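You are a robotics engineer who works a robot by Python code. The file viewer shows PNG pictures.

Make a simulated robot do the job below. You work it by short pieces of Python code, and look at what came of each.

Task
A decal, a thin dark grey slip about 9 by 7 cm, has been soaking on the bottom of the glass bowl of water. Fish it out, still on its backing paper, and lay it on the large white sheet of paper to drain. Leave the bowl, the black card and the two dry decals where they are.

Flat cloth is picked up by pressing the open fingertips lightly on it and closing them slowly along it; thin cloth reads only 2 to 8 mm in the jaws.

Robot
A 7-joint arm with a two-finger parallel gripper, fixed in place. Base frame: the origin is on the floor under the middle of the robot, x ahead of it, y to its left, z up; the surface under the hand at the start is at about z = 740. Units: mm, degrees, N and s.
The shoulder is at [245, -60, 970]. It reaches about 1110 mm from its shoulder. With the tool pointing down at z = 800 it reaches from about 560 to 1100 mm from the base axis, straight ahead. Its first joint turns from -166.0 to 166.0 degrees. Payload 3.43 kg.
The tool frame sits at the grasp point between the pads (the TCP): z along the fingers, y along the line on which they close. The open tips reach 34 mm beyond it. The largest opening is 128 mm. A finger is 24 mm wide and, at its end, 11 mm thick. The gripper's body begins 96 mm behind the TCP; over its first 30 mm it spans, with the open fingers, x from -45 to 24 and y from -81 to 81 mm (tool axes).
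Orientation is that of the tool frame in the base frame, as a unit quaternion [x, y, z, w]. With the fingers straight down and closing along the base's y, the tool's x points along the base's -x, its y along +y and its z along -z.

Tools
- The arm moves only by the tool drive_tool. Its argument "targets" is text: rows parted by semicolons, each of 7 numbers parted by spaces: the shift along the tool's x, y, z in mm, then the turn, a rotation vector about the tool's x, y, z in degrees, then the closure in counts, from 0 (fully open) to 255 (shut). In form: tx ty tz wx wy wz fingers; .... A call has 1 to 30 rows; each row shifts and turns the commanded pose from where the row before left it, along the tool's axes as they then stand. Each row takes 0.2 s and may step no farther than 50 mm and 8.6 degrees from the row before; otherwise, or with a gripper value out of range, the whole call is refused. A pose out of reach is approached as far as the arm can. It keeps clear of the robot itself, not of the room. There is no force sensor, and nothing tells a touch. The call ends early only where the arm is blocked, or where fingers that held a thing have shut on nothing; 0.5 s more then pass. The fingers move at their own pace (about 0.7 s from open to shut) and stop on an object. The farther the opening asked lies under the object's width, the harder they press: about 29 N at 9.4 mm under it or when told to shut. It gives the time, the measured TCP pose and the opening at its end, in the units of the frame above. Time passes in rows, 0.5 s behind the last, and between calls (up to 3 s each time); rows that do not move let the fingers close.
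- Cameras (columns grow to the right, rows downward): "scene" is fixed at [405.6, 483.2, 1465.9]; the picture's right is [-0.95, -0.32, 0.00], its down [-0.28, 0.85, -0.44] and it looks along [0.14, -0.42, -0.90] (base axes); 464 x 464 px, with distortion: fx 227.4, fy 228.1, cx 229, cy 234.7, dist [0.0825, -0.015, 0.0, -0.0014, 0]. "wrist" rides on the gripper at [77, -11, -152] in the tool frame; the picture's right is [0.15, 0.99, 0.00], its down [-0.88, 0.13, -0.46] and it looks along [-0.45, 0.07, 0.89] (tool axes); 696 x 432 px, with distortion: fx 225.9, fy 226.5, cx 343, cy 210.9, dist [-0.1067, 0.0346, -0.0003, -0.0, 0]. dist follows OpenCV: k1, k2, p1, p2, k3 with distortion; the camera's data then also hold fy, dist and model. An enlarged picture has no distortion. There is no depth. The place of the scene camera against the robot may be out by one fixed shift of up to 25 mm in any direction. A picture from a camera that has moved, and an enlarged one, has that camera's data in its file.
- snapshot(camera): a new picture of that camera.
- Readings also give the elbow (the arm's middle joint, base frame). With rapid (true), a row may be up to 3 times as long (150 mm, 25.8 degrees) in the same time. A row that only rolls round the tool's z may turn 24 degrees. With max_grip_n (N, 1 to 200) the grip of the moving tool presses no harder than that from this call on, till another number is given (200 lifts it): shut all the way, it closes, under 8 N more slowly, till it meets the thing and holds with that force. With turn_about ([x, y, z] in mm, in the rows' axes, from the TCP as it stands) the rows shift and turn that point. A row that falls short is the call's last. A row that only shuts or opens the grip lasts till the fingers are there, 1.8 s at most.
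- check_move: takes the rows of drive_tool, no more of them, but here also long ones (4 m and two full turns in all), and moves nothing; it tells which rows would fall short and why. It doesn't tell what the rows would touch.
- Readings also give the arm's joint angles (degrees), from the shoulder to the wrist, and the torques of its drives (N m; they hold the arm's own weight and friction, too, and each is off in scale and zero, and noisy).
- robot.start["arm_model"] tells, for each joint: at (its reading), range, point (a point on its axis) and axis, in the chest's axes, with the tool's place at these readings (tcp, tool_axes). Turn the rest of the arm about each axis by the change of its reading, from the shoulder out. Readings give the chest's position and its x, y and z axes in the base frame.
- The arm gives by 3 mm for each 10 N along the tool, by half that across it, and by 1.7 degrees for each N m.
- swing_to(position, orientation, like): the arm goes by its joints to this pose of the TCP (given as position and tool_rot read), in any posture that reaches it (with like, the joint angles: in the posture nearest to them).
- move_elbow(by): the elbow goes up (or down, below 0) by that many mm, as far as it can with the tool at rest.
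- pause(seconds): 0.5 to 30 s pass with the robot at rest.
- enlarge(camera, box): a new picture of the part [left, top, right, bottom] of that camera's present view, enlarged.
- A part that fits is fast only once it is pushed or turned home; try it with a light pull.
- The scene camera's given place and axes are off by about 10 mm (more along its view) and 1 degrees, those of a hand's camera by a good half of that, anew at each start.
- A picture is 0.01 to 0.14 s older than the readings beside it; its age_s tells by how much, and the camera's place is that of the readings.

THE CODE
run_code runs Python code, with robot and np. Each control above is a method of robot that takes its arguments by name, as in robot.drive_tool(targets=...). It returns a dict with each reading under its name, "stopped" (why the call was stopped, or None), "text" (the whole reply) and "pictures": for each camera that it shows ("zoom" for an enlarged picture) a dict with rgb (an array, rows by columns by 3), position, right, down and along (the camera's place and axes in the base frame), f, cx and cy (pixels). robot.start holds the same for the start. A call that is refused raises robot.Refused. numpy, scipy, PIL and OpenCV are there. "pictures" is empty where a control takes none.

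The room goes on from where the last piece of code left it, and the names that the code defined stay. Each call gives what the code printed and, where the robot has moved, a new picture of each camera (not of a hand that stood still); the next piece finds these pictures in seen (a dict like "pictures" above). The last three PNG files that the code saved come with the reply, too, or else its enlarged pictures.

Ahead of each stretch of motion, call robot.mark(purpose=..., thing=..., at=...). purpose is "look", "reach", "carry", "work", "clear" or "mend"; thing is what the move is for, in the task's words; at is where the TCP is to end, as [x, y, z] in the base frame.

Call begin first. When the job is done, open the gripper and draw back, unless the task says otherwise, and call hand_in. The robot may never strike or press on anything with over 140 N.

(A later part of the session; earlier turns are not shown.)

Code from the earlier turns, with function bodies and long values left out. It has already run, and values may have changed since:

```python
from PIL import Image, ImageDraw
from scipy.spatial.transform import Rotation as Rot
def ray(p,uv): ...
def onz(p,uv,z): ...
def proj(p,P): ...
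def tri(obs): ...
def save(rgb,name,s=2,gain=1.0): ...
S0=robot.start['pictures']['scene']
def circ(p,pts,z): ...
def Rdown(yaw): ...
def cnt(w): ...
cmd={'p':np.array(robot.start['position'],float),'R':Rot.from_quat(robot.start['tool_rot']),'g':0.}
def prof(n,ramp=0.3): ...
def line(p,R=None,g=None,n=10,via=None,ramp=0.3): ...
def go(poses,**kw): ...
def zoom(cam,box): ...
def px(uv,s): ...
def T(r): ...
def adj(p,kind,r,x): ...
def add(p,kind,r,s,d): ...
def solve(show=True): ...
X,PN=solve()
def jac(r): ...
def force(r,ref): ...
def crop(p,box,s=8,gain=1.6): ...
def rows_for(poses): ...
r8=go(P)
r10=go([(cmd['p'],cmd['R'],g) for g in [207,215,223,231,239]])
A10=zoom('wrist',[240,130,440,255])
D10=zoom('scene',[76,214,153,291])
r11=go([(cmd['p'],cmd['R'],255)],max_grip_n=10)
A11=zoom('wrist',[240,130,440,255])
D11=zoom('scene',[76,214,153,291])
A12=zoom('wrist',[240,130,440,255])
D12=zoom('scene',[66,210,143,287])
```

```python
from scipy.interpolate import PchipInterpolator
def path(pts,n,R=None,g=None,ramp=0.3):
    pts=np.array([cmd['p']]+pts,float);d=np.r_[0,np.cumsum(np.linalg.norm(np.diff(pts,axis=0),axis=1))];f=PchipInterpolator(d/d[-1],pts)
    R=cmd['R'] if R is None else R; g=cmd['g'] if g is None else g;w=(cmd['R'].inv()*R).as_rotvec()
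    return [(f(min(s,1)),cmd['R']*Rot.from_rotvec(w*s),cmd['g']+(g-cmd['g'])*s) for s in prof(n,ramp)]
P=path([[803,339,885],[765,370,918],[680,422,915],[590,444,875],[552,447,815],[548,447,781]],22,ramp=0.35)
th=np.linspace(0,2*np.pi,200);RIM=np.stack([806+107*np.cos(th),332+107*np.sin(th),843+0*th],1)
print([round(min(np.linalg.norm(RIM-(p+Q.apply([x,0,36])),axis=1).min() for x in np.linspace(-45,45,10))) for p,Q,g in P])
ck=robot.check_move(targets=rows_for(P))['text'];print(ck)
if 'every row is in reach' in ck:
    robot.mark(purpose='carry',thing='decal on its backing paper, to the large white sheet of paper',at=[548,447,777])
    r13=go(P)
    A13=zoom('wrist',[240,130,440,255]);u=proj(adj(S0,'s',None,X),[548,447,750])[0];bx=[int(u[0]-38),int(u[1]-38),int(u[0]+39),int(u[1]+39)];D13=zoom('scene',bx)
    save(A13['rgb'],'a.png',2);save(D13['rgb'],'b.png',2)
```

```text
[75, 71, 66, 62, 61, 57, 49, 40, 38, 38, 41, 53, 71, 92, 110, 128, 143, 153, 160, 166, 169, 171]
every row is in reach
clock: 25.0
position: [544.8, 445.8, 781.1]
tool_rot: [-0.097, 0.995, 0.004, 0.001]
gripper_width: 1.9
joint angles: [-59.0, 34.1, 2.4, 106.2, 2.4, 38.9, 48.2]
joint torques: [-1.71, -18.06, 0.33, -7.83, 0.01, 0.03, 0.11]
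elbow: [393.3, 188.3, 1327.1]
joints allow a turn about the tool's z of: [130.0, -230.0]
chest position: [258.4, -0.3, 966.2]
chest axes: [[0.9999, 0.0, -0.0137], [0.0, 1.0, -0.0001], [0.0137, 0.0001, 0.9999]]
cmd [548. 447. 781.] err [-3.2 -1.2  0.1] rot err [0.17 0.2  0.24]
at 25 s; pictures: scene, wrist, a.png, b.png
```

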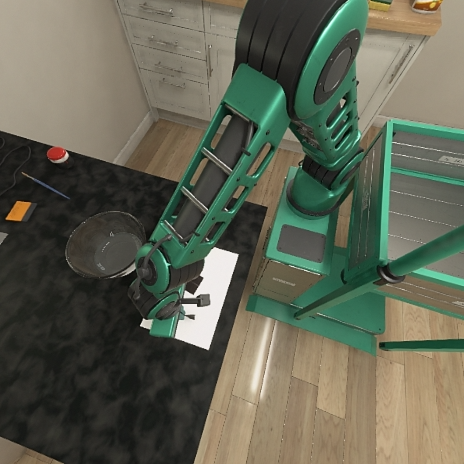

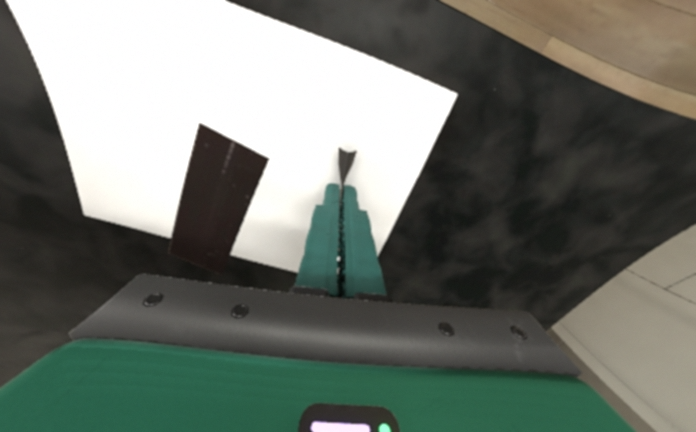

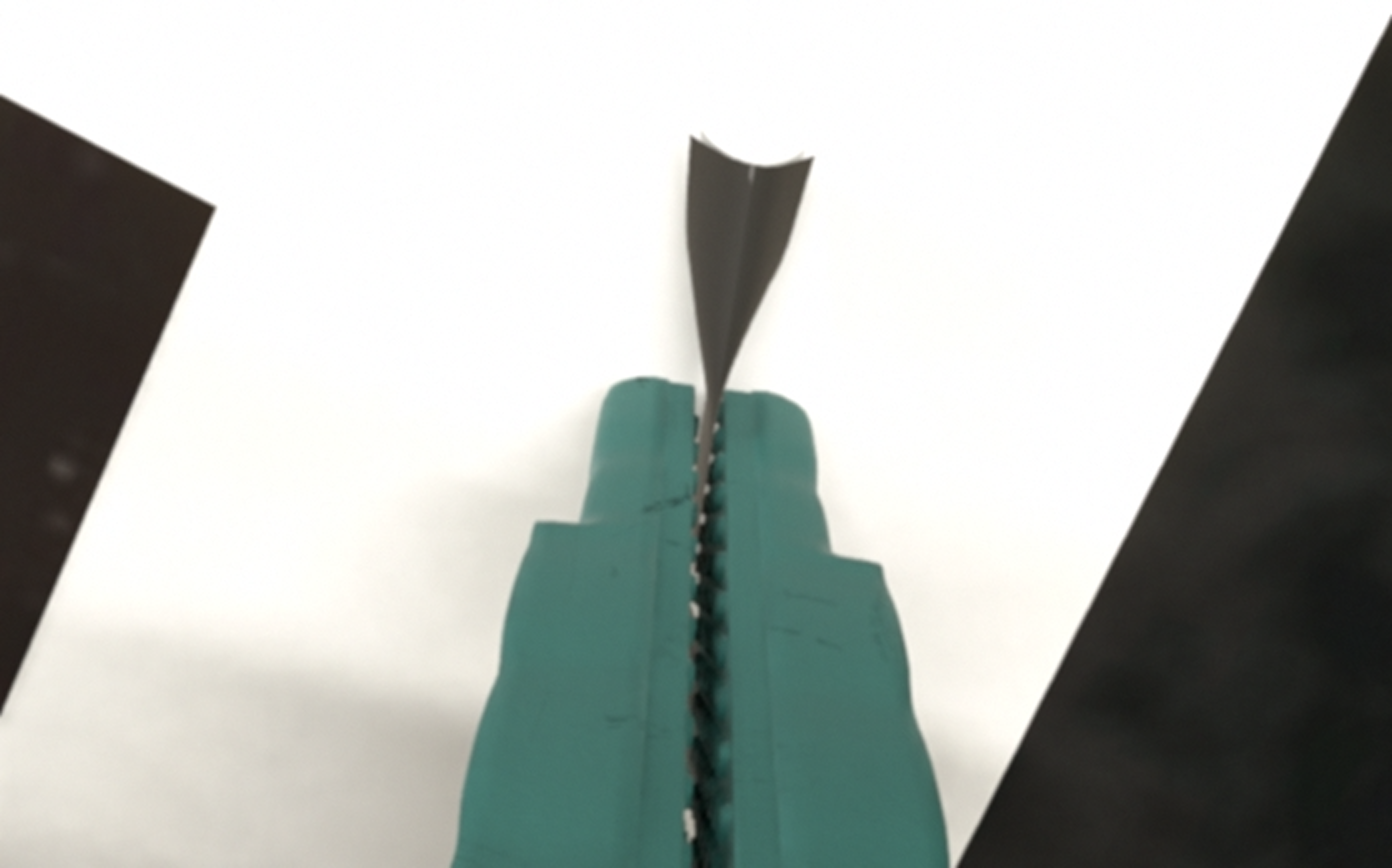

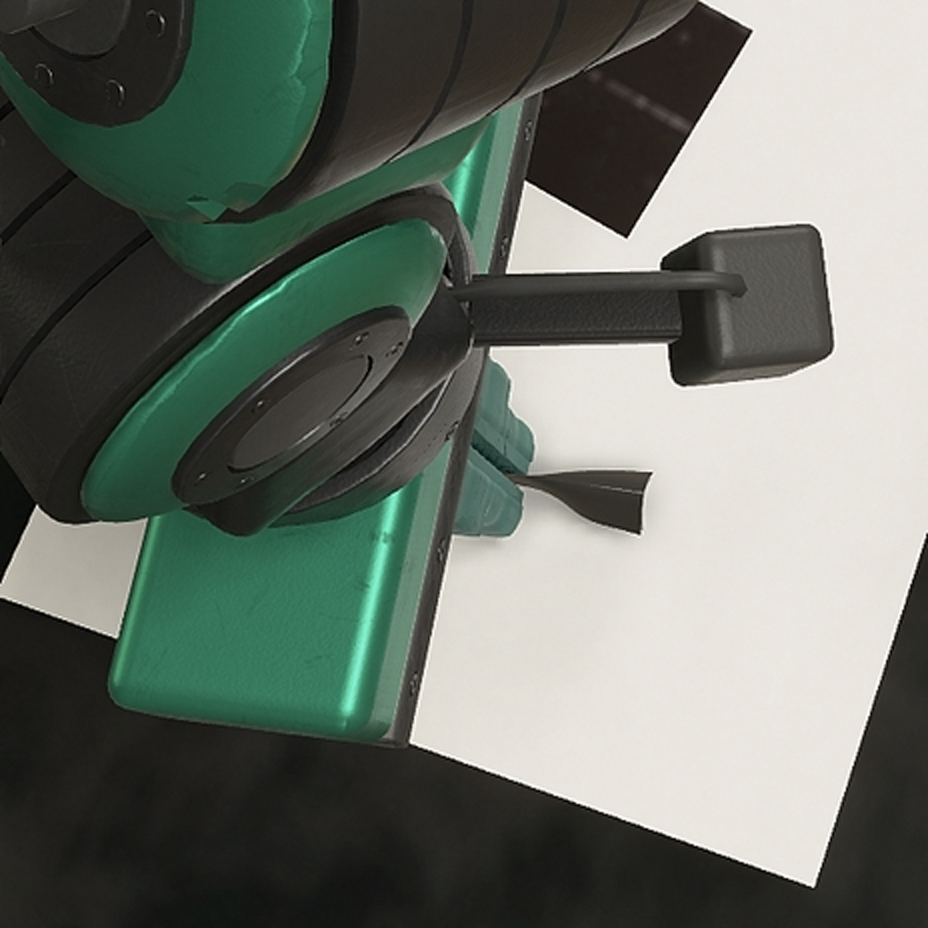

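```python
Wn=adj(seen['wrist'],'w',r13,X)
for z in [736,740,744]: print(z,np.linalg.norm(onz(Wn,(458,93.5),z)-onz(Wn,(84,215),z)),np.linalg.norm(PN['s3']-PN['s1']))
robot.mark(purpose='carry',thing='decal on its backing paper, onto the large white sheet of paper',at=[546,446,777])
r14=go(line([548,447,776.8],n=2));print(force(r14,r13))
robot.mark(purpose='clear',thing='decal on the large white sheet of paper',at=[546,446,777])
r15=go([(cmd['p'],cmd['R'],g) for g in [241,231,221,210,199,187,173,157]])
A15=zoom('wrist',[240,130,440,255]);D15=zoom('scene',bx)
save(A15['rgb'],'a.png',2);save(D15['rgb'],'b.png',2)
```

```text
736 368.5512603613728 364.32529276473406
740 360.76342359752704 364.32529276473406
744 352.9755868336813 364.32529276473406
clock: 25.7
position: [545.9, 445.8, 777.8]
tool_rot: [-0.099, 0.995, 0.004, 0.001]
gripper_width: 1.9
joint angles: [-58.9, 34.4, 2.4, 106.4, 2.3, 38.4, 48.1]
joint torques: [-1.69, -18.2, 0.42, -7.74, 0.04, 0.03, 0.12]
elbow: [394.3, 189.2, 1323.5]
joints allow a turn about the tool's z of: [130.0, -230.0]
chest position: [258.4, -0.3, 966.3]
chest axes: [[0.9999, 0.0, -0.0137], [0.0, 1.0, -0.0001], [0.0137, 0.0001, 0.9999]]
cmd [548.  447.  776.8] err [-2.1 -1.2  1. ] rot err [0.17 0.2  0.47]
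[ 0.17  0.21 -0.3 ]
clock: 33.6
position: [546.0, 445.6, 776.2]
tool_rot: [-0.096, 0.995, 0.002, 0.002]
gripper_width: 48.9
joint angles: [-59.0, 34.6, 2.4, 106.0, 2.7, 38.8, 48.3]
joint torques: [-1.66, -17.91, 0.3, -8.09, 0.08, 0.18, 0.12]
elbow: [396.9, 190.6, 1324.6]
joints allow a turn about the tool's z of: [130.0, -230.0]
chest position: [258.4, -0.3, 966.3]
chest axes: [[0.9999, 0.0, -0.0137], [0.0, 1.0, -0.0001], [0.0137, 0.0001, 0.9999]]
cmd [548.  447.  776.8] err [-2.  -1.4 -0.6] rot err [-0.05  0.06  0.12]
at 34 s; pictures: scene, wrist, a.png, b.png
```

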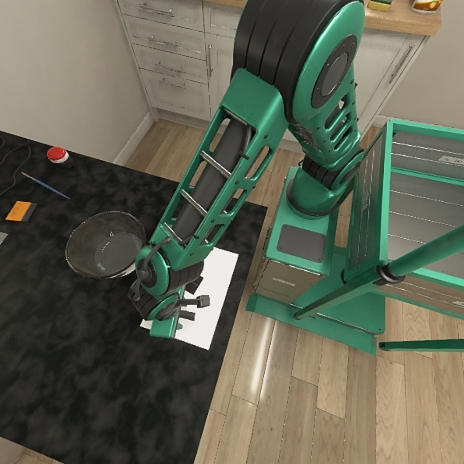

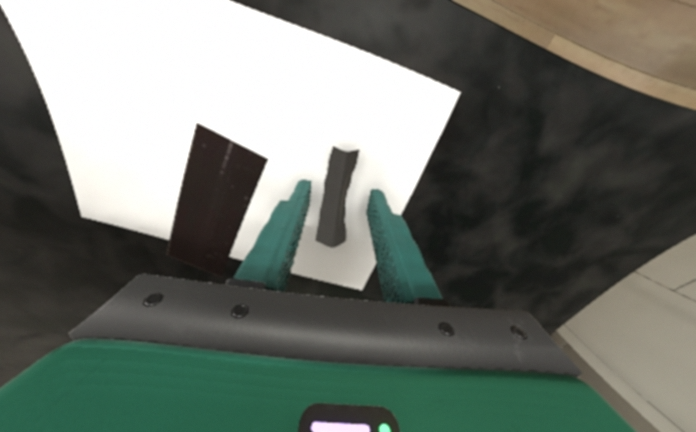

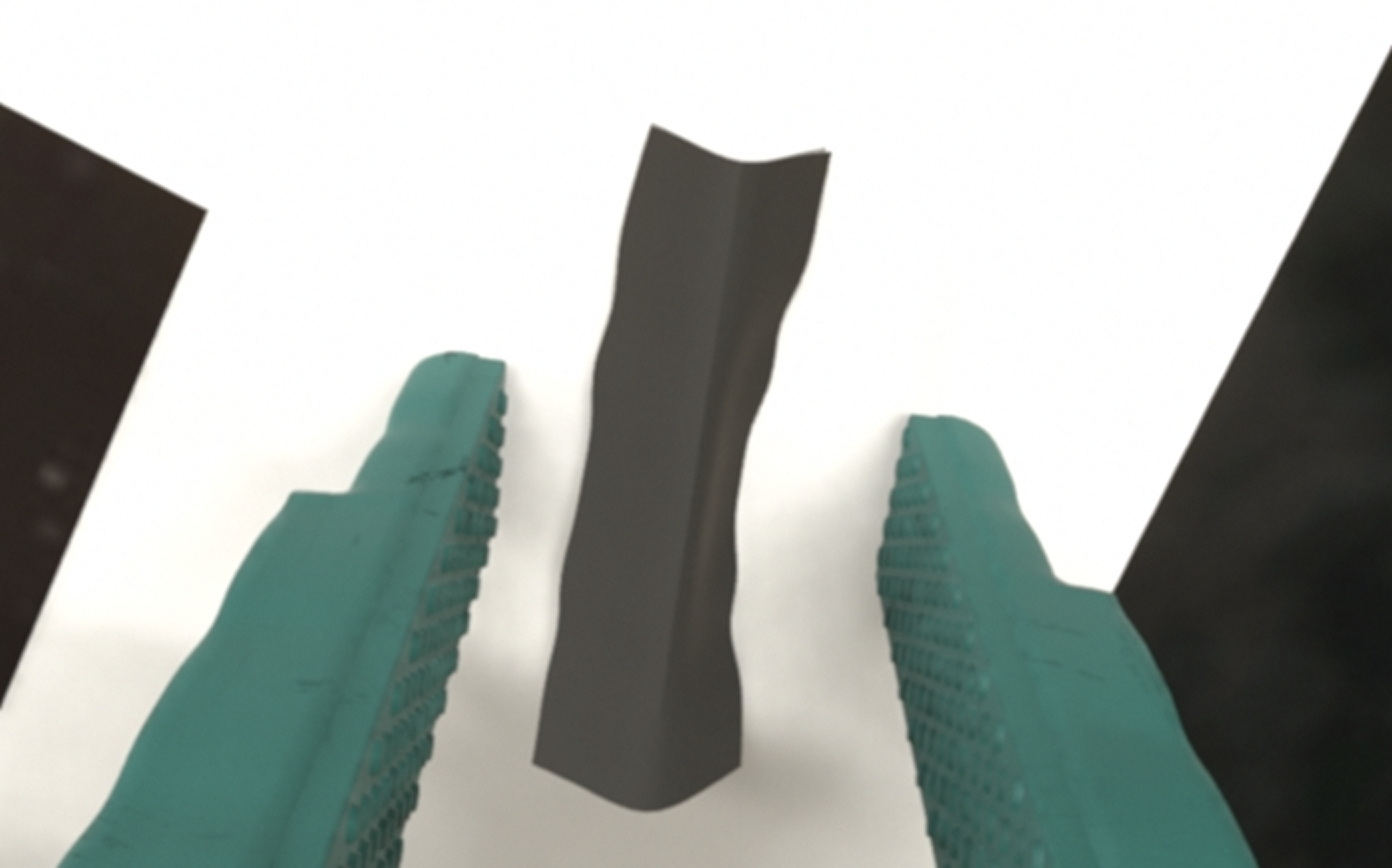

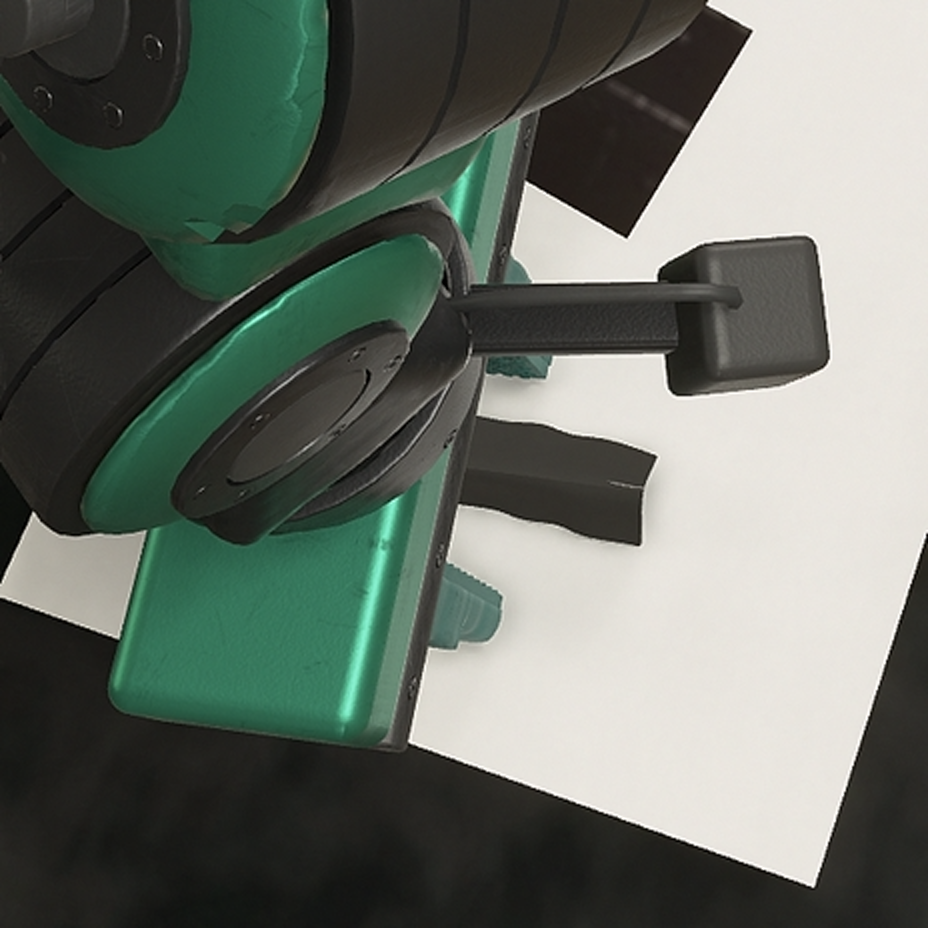

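```python
r16=robot.pause(seconds=3)
A16=zoom('wrist',[240,130,440,255]);D16=zoom('scene',bx)
print(np.abs(A16['rgb'].astype(int)-A15['rgb']).max(),(A16['rgb'][50:420,255:425].max(2)<120).sum(),(A15['rgb'][50:420,255:425].max(2)<120).sum())
Aa=adj(A15,'w',r15,X);Dd=adj(D15,'s',None,X);t,Q=T(r15)
def tl(P): return Q.inv().apply(P-t)
for n,L,z in [('left',[(652,124),(617,260),(595,375),(582,480),(560,590),(533,762)],740.5),('ridge',[(746,162),(730,280),(712,400),(695,520),(678,640),(650,811)],754.5),('right',[(831,153),(805,272),(768,390),(738,510),(731,620),(741,767)],740.5)]:
    print(n,np.array([tl(onz(Aa,px(u,2),z)) for u in L])[:,:2].T)
for u,v in [((652,124),(657,457)),((746,162),(642,487)),((831,153),(641,545))]:
    p,e=tri([(Aa,px(u,2)),(Dd,px(v,2))]);print(p,tl(p),e)
E=zoom('wrist',[290,135,406,207]);F=zoom('wrist',[280,185,396,257])
save(A16['rgb'],'a.png',2);save(E['rgb'],'b.png',2,1.0);save(F['rgb'],'c.png',2,1.2)
```

```text
34 28711 28686
left [[ 41.7   25.18  10.23  -4.25 -20.68 -48.79]
 [-10.28 -12.56 -13.69 -13.89 -15.23 -16.49]]
ridge [[ 41.75  28.57  14.12  -1.44 -18.28 -44.87]
 [  0.45   0.59   0.55   0.62   0.7    0.32]]
right [[ 41.28  26.82  11.22  -5.75 -22.13 -45.67]
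 [ 10.86  10.18   8.06   6.72   8.15  12.97]]
[506.54 427.8  741.16] [ 42.29 -10.06  34.82] [np.float64(0.5000282263918401), np.float64(0.5000282263917885)]
[503.19 437.27 763.97] [43.67 -0.04 12.04] [np.float64(0.027338255628345465), np.float64(0.027338255628107995)]
[502.52 448.23 742.77] [42.32 10.78 33.29] [np.float64(0.6162328582362334), np.float64(0.6162328582361386)]
at 37 s; pictures: scene, wrist, a.png, b.png, c.png
```

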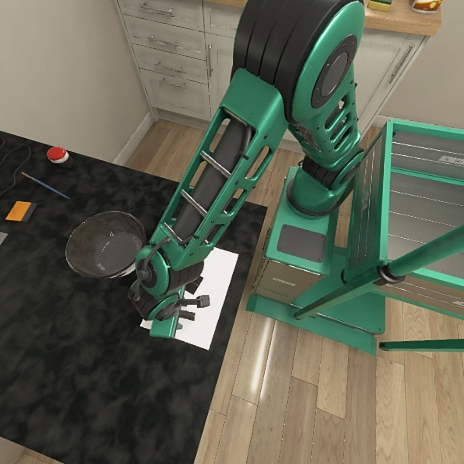

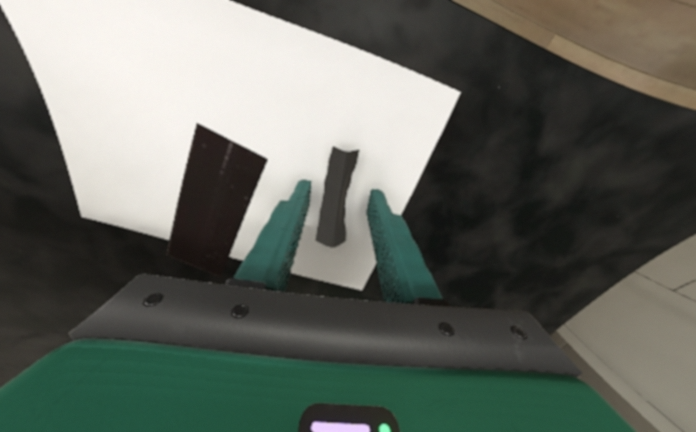

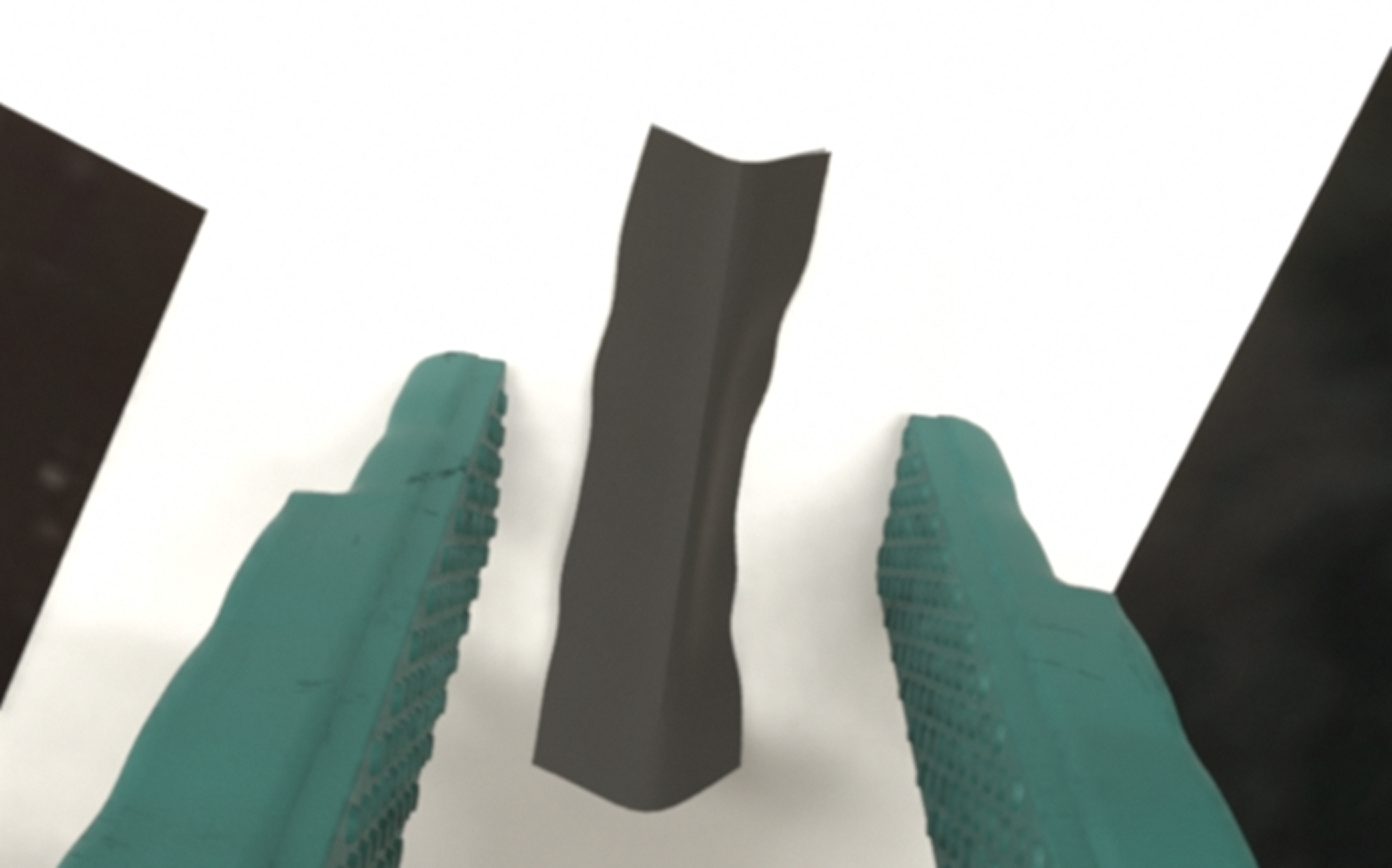

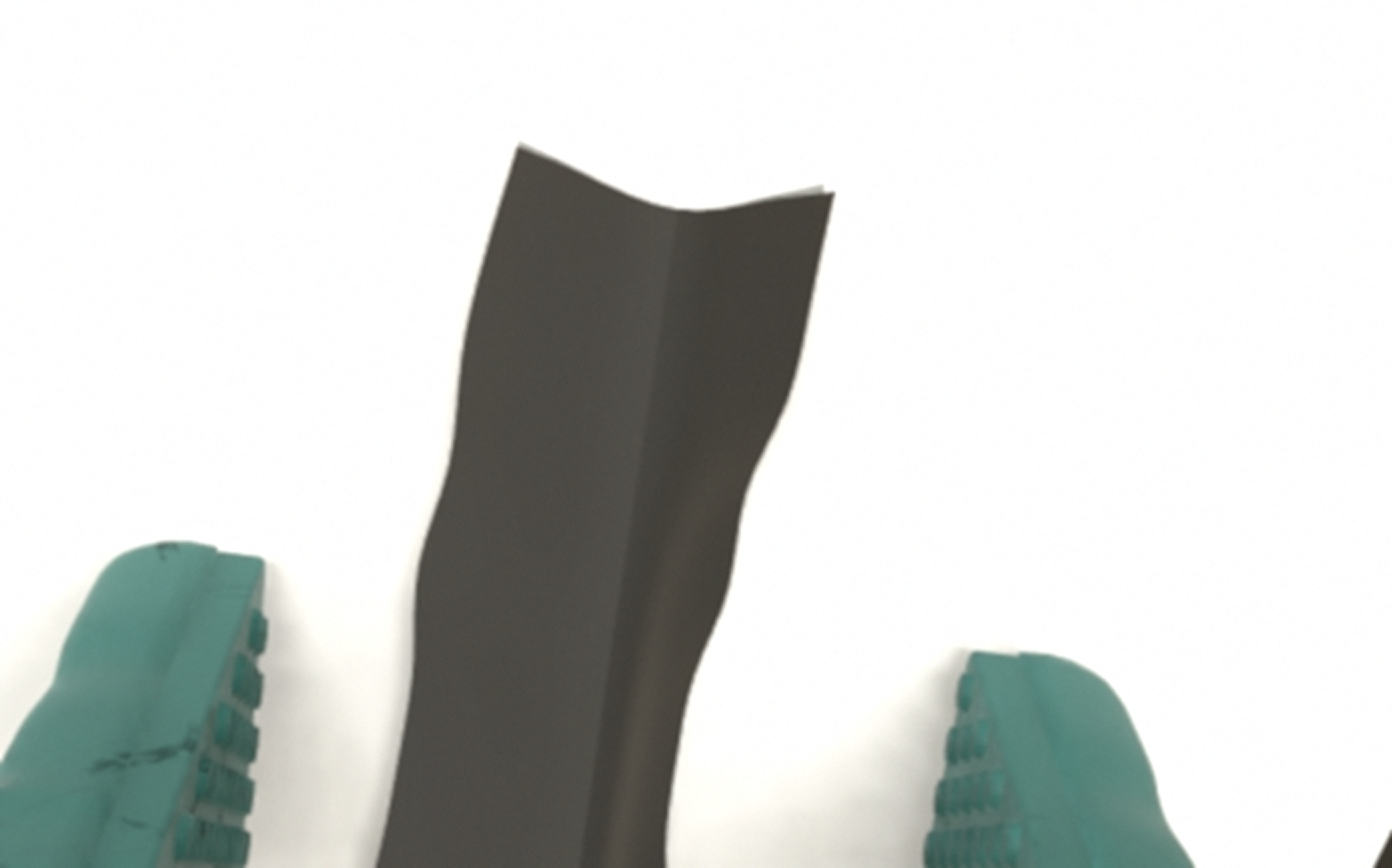

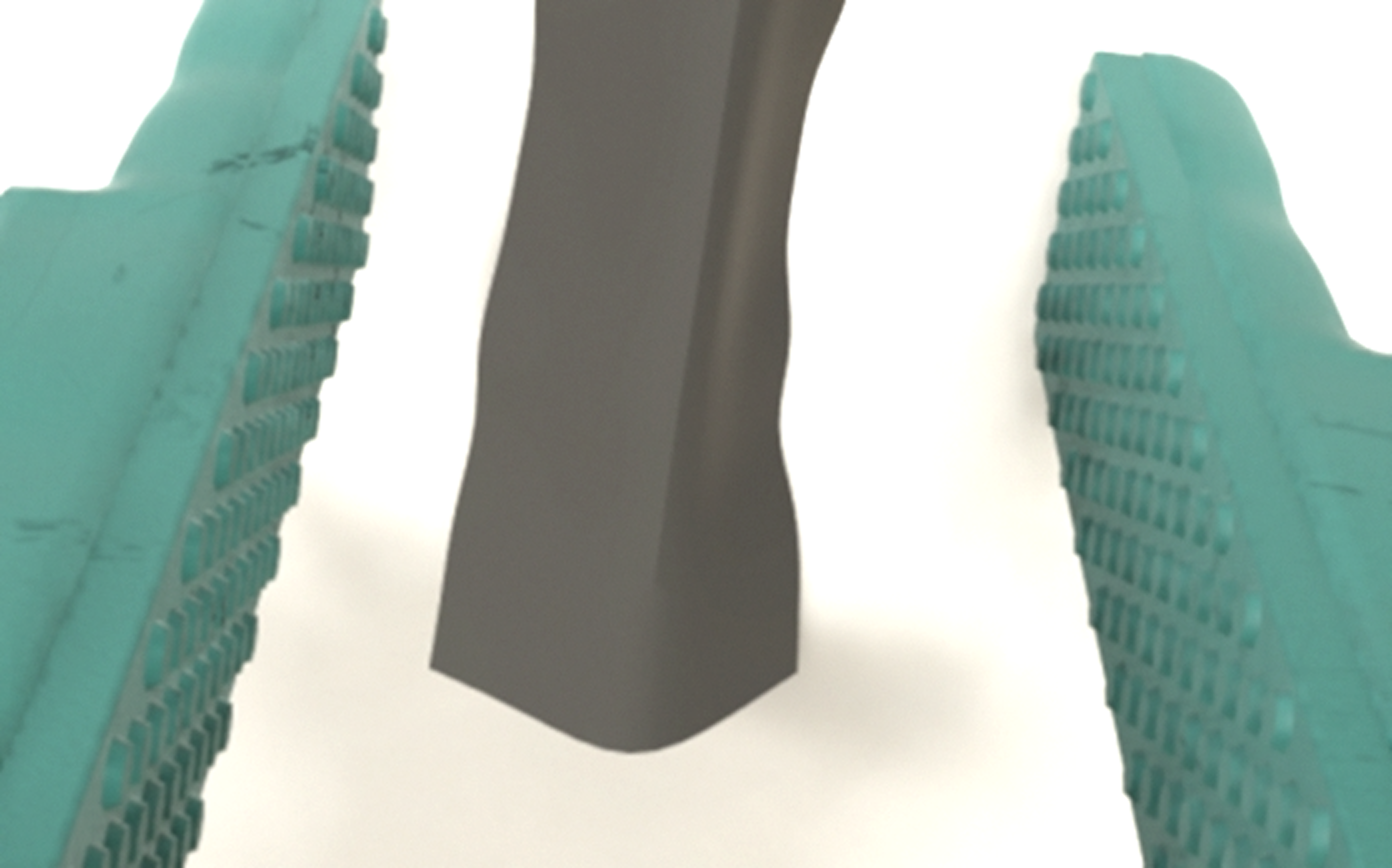

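```python
t15,Q15=T(r15);ex=Q15.apply([1,0,0]);ey=Q15.apply([0,1,0]);ex[2]=ey[2]=0
off=np.array([1.5,1.0,0])
def at(x,y,z): p=t15+ex*x+ey*y+off;p[2]=z;return p
R_=cmd['R']
P=[(at(0,0,782),R_,157),(at(-4,0,792),R_,165),(at(-14,0,799),R_,205),(at(-28,0,800),R_,255),(at(-39,-.5,799),R_,255),(at(-43,-.5,796),R_,255),(at(-43,-.5,792),R_,255),(at(-43,-.5,788),R_,255),(at(-43,-.5,785),R_,255),(at(-43,-.8,782),R_,255),(at(-43,-1,779.5),R_,255)]
robot.mark(purpose='work',thing='decal, patted flat on the large white sheet of paper',at=[float(v) for v in at(-43,-1,779.5)])
r17=go(P)
def look():
    A=zoom('wrist',[220,90,460,260]);D=zoom('scene',bx);save(A['rgb'],'a.png',2);save(D['rgb'],'b.png',2);return A,D
A17,D17=look()
```

```text
clock: 39.3
position: [586.4, 453.1, 777.8]
tool_rot: [-0.097, 0.995, 0.004, 0.003]
gripper_width: 16.2
joint angles: [-56.6, 36.7, 1.4, 101.3, 1.9, 41.1, 45.3]
joint torques: [-1.21, -19.58, -0.24, -8.5, 0.03, 0.17, 0.03]
elbow: [410.6, 196.3, 1310.9]
joints allow a turn about the tool's z of: [140.0, -240.0]
chest position: [258.3, -0.3, 966.3]
chest axes: [[0.9999, 0.0, -0.0137], [0.0, 1.0, -0.0001], [0.0137, 0.0001, 0.9999]]
cmd [589.9  453.84 779.5 ] err [-3.5  -0.74 -1.7 ] rot err [ 0.19 -0.03  0.24]
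at 39 s; pictures: scene, wrist, a.png, b.png
```

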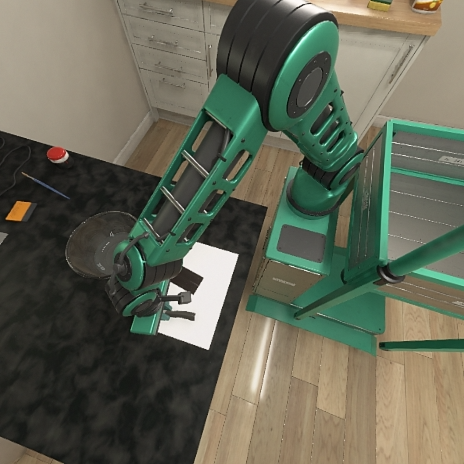

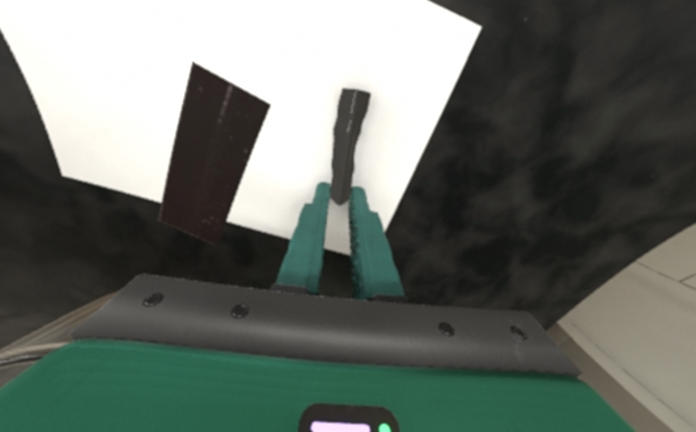

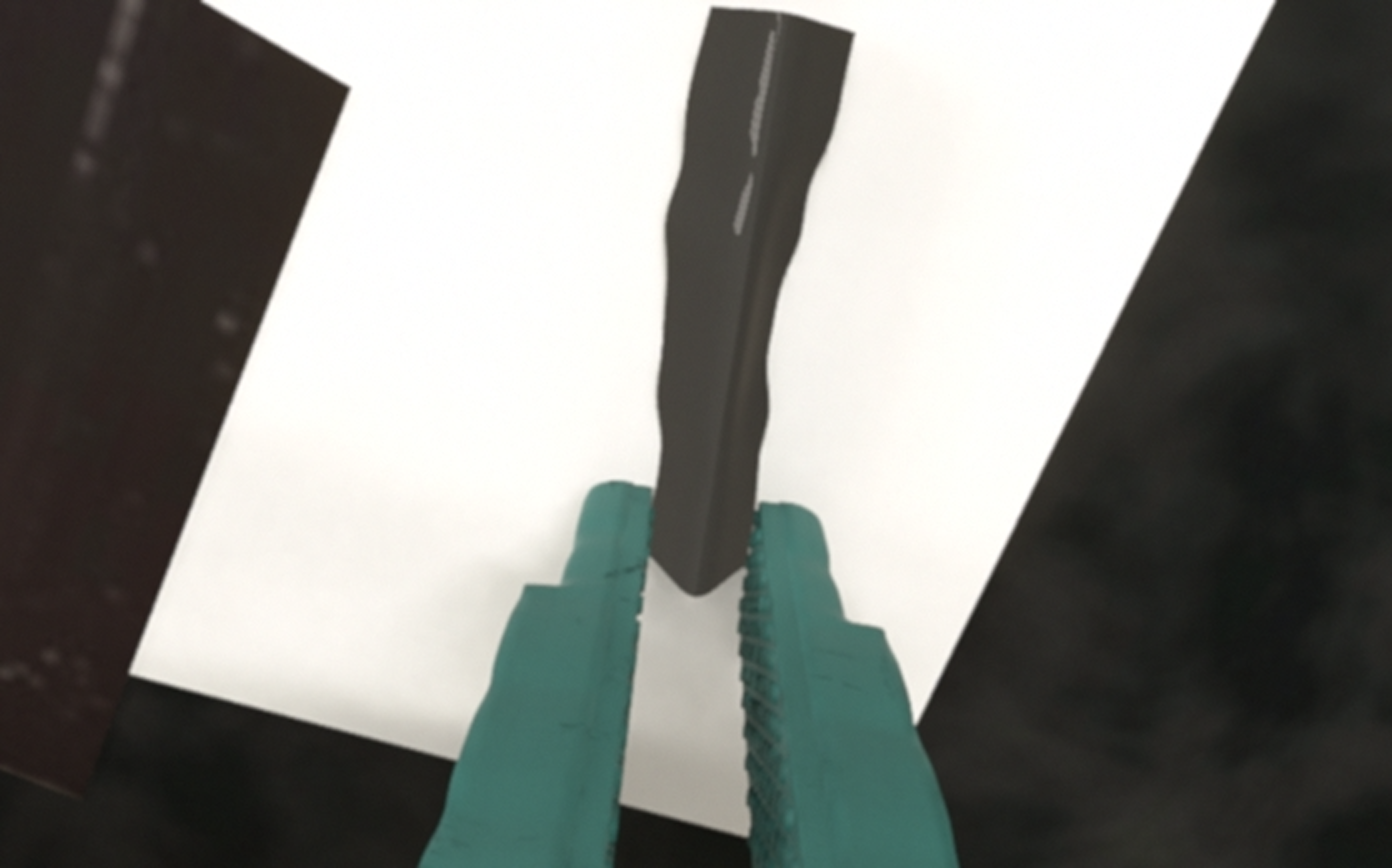

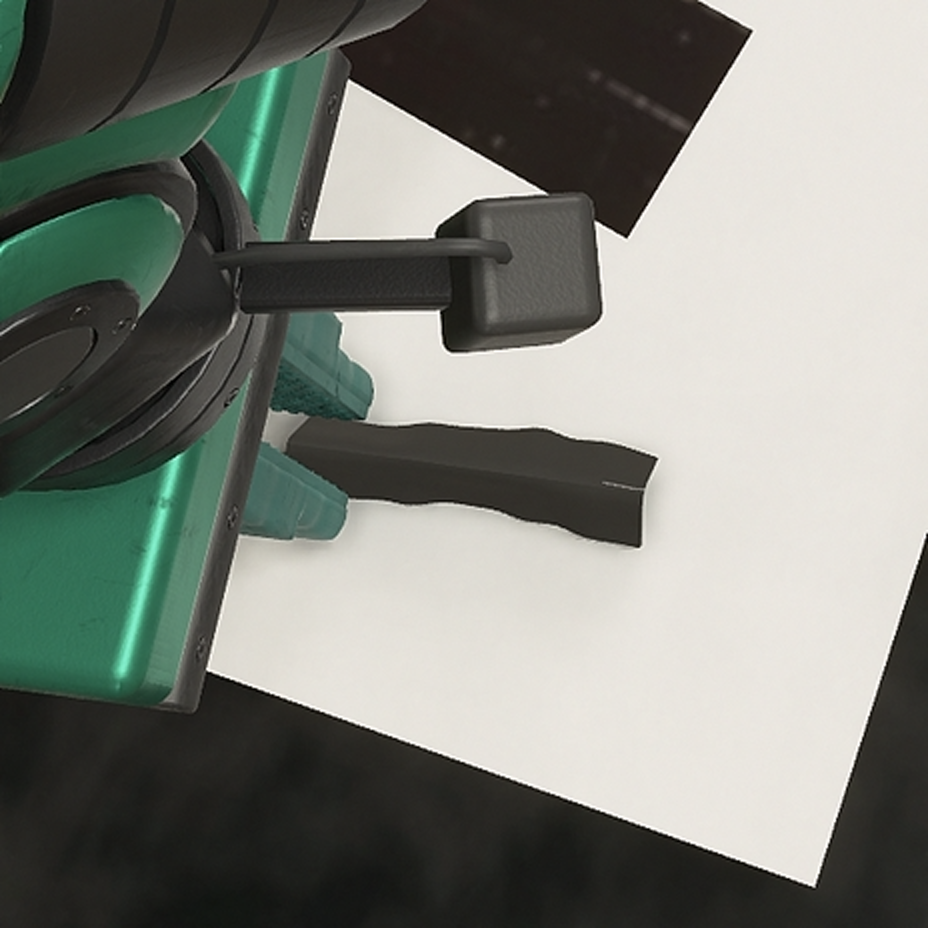

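```python
robot.mark(purpose='mend',thing='decal on the large white sheet of paper',at=[float(v) for v in cmd['p']])
r18=go([(cmd['p'],cmd['R'],170)],max_grip_n=200)
A18,D18=look()
```

```text
clock: 40.0
position: [586.4, 452.7, 778.3]
tool_rot: [-0.098, 0.995, 0.004, 0.002]
gripper_width: 42.4
joint angles: [-56.5, 36.7, 1.4, 101.3, 1.8, 41.2, 45.3]
joint torques: [-1.46, -18.99, 0.08, -8.2, -0.05, 0.13, 0.08]
elbow: [413.3, 194.2, 1311.1]
joints allow a turn about the tool's z of: [140.0, -240.0]
chest position: [258.4, -0.3, 966.3]
chest axes: [[0.9999, 0.0, -0.0137], [0.0, 1.0, 0.0], [0.0137, 0.0, 0.9999]]
cmd [589.9  453.84 779.5 ] err [-3.5  -1.14 -1.2 ] rot err [0.18 0.08 0.35]
at 40 s; pictures: scene, wrist, a.png, b.png
```

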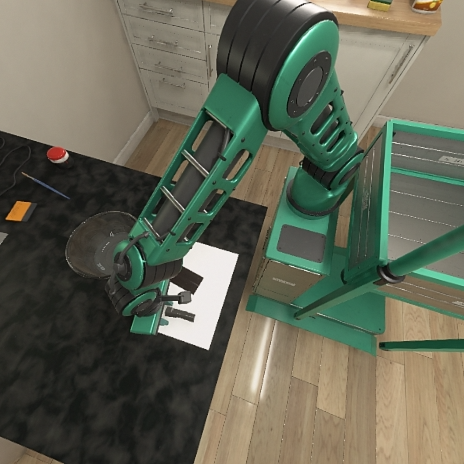

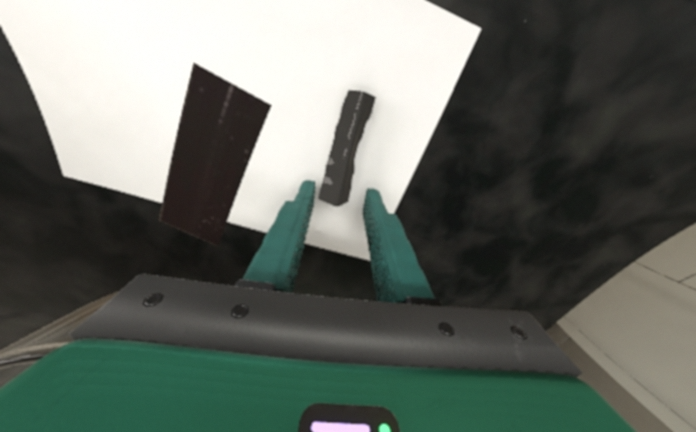

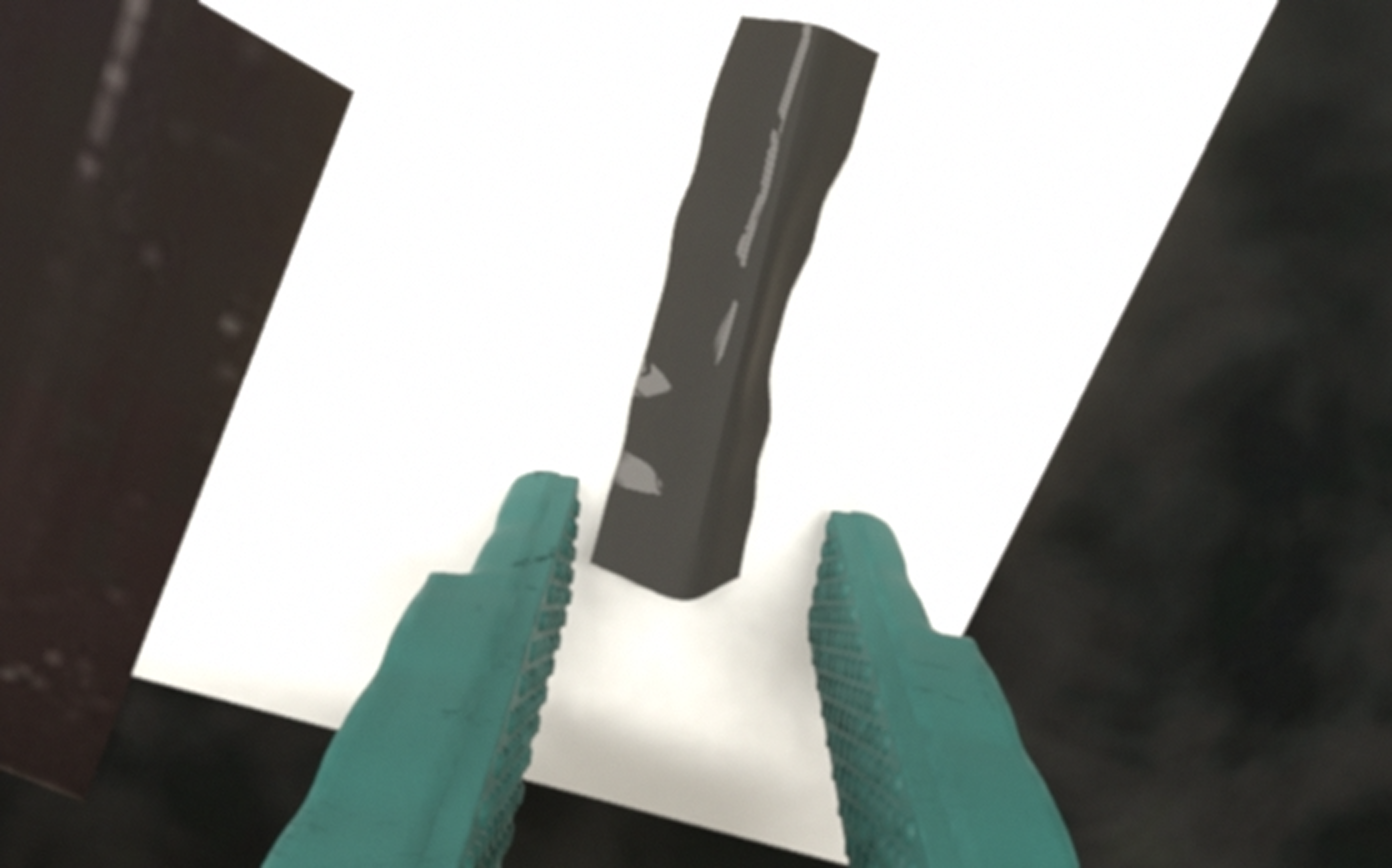

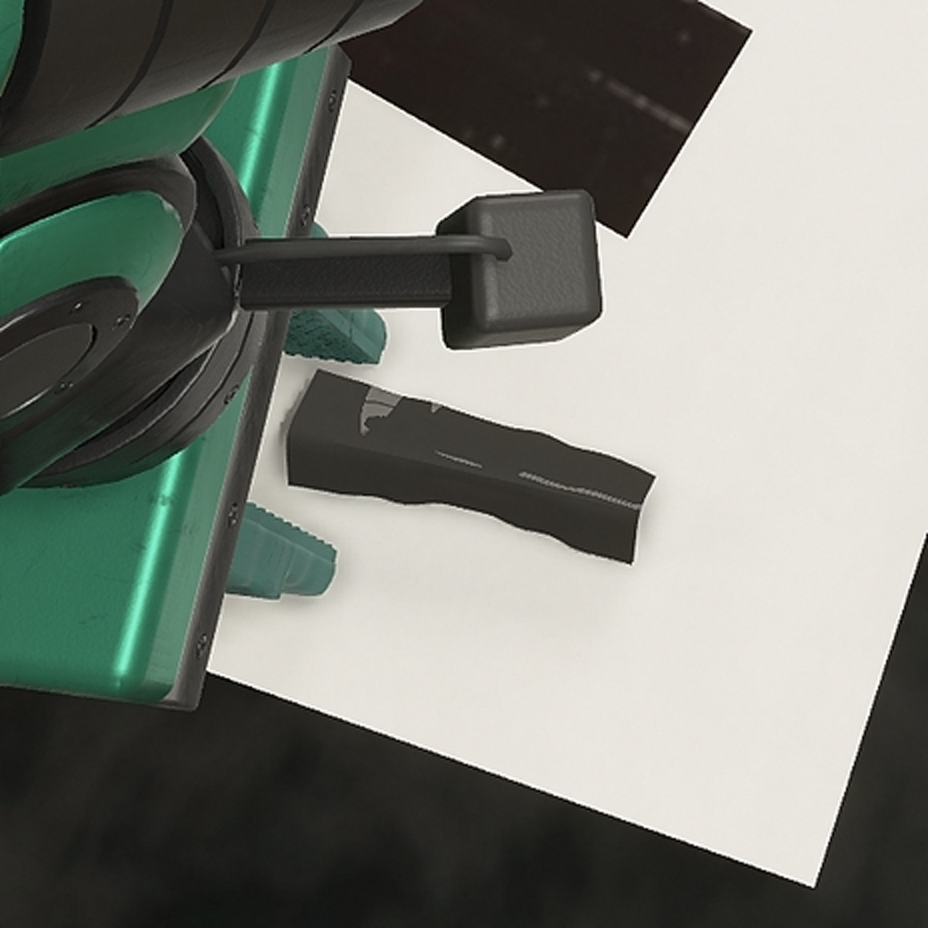

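```python
A19,D19=look()
Aa=adj(A19,'w',r18,X);Dd=adj(D19,'s',None,X);t,Q=T(r18)
for n,L,z in [('left',[(742,16),(678,218),(640,380),(591,562)],740.5),('ridge',[(815,25),(765,240),(733,380),(690,600)],753),('right',[(879,54),(815,240),(770,390),(739,576)],740.5)]:
    print(n,np.array([tl(onz(Aa,px(u,2),z)) for u in L])[:,:2].T)
for u,v in [((742,16),(656,477)),((879,54),(632,564)),((591,562),(318,369)),((739,576),(289,485))]:
    p,e=tri([(Aa,px(u,2)),(Dd,px(v,2))]);print(p,tl(p),e)
F=zoom('wrist',[280,145,396,217]);save(F['rgb'],'c.png',2,1.0)
```

```text
left [[ 83.74  54.91  28.63  -5.59]
 [ -4.96 -10.69 -13.76 -18.87]]
ridge [[83.55 55.1  33.87 -4.79]
 [ 4.75  2.51  0.92 -0.75]]
right [[81.71 54.64 29.93 -4.74]
 [15.8  11.19  8.06  8.06]]
[505.23 431.97 736.61] [83.85 -4.81 41.25] [np.float64(0.07990443441184704), np.float64(0.07990443441168443)]
[503.12 452.83 738.13] [81.84 16.07 39.9 ] [np.float64(0.07452404057945196), np.float64(0.07452404057921383)]
[592.4  435.3  747.73] [ -2.35 -18.47  30.44] [np.float64(0.00779385307274941), np.float64(0.007793853072851106)]
[589.97 462.11 739.37] [-5.15  8.24 39.02] [np.float64(0.10865692360405205), np.float64(0.10865692360427336)]
at 40 s; pictures: a.png, b.png, c.png
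```

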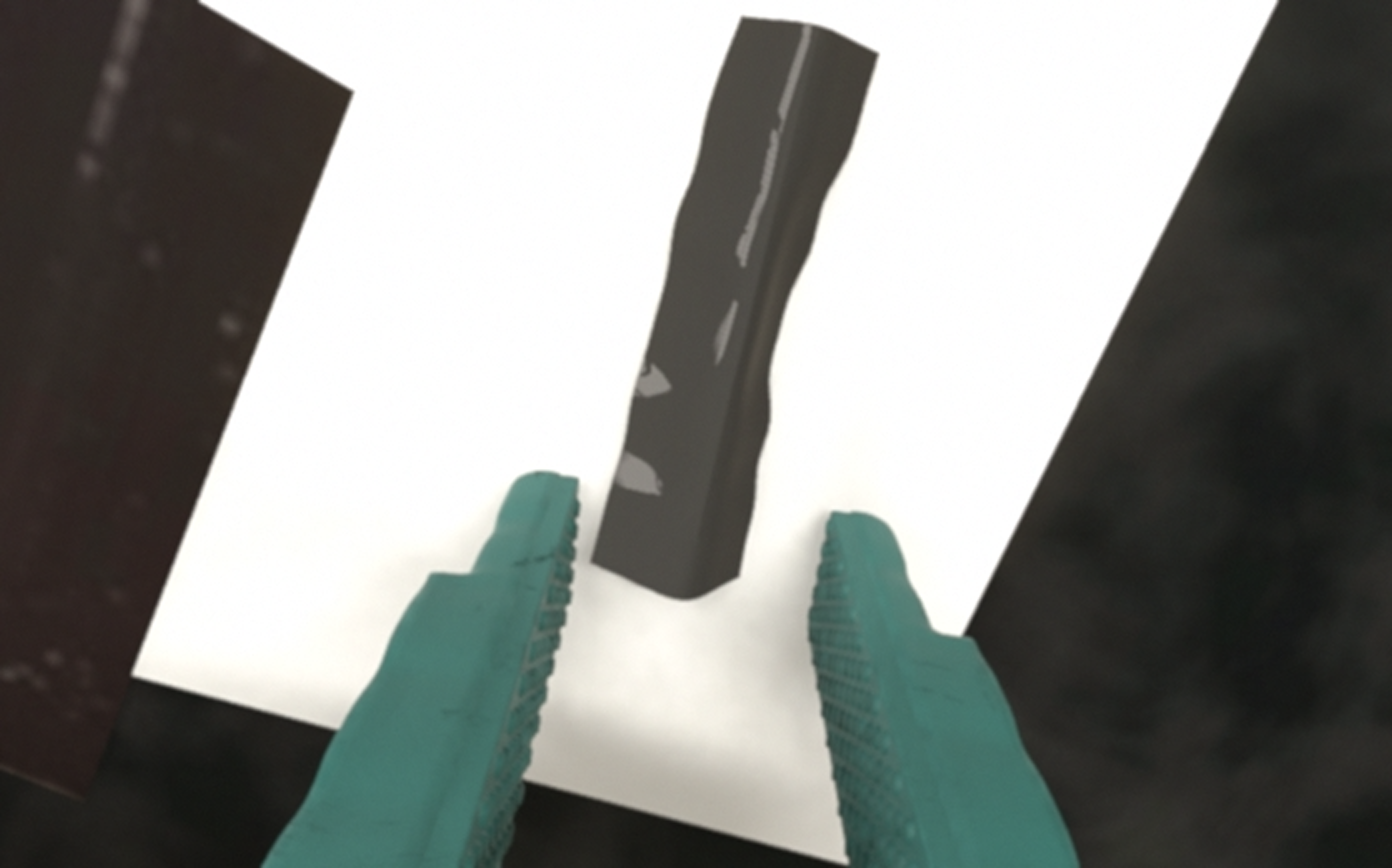

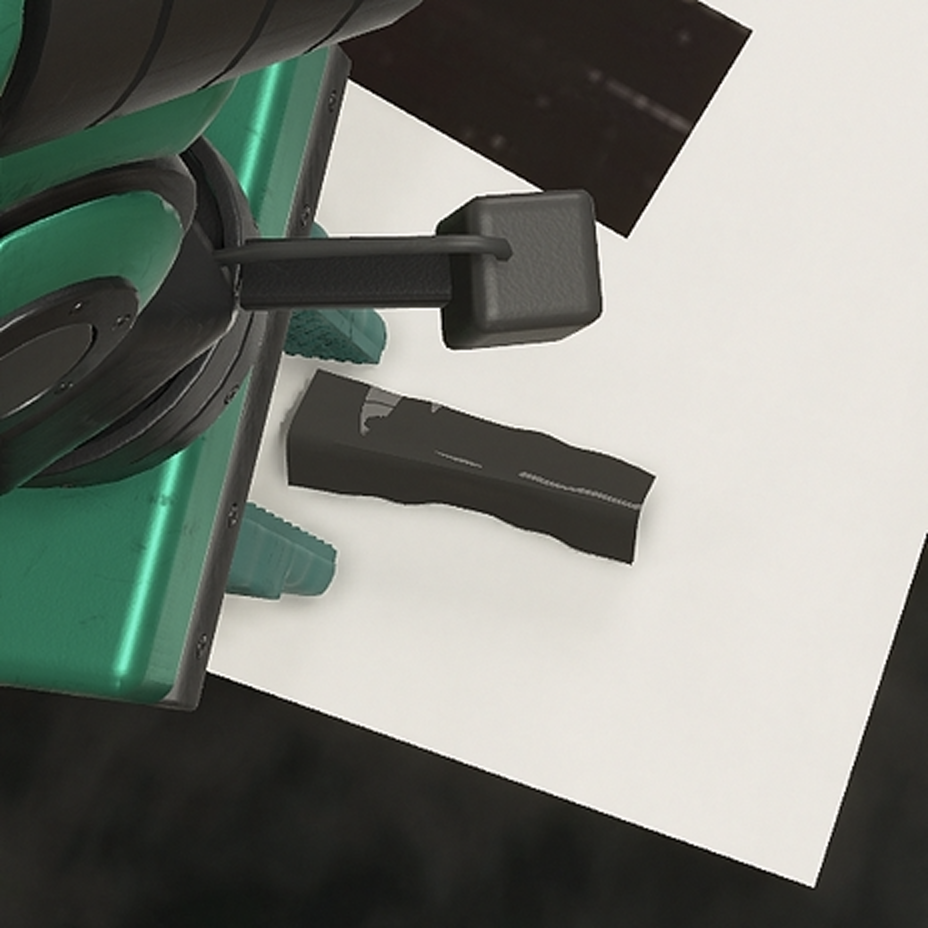

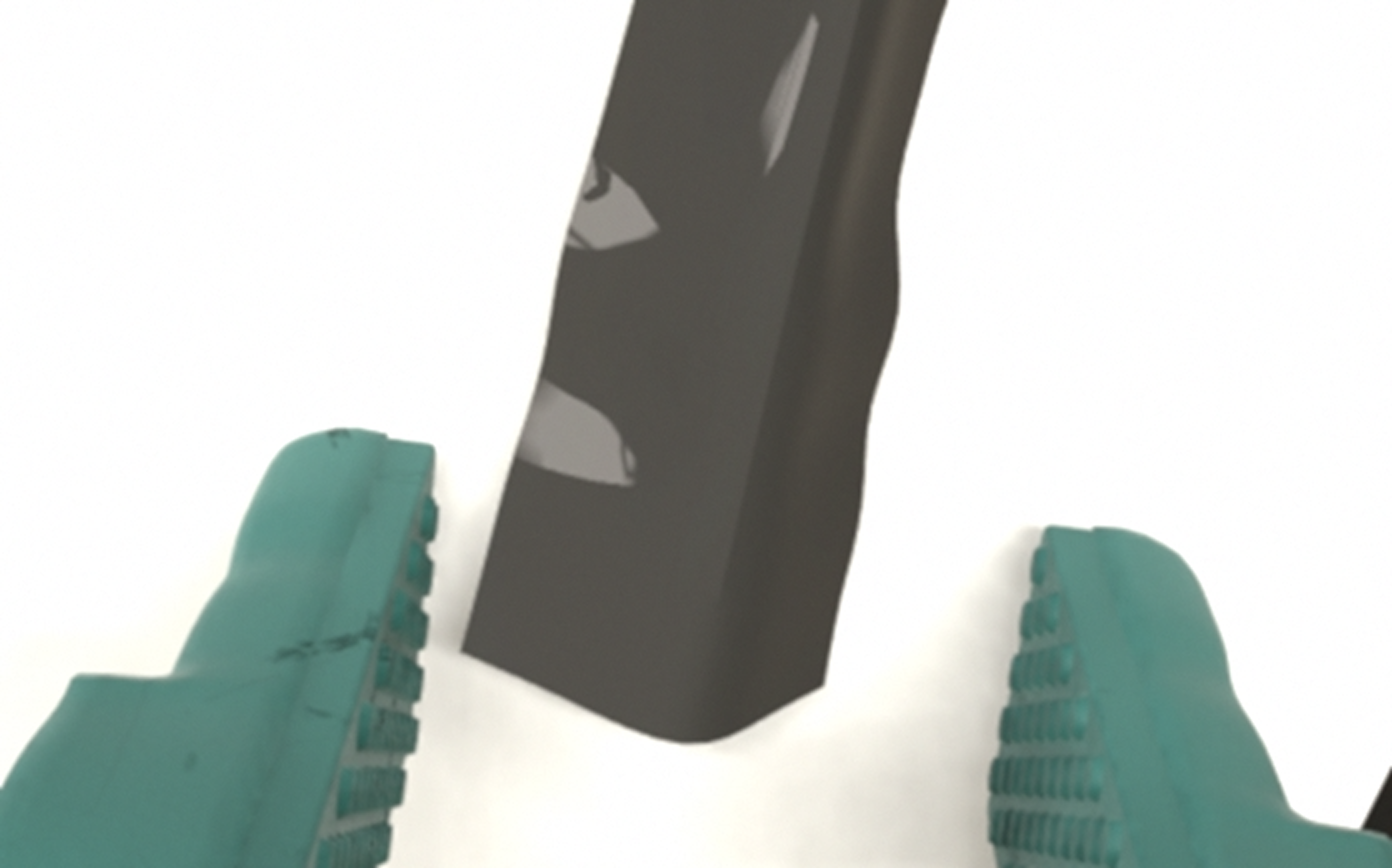

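```python
r20=robot.pause(seconds=1.5)
A20,D20=look()
Image.fromarray(np.hstack([crop(A,(125,160,235,270),6,1.0) for A in (D19,D20)])).save('c.png')
```

```text
at 42 s; pictures: scene, wrist, a.png, b.png, c.png
```

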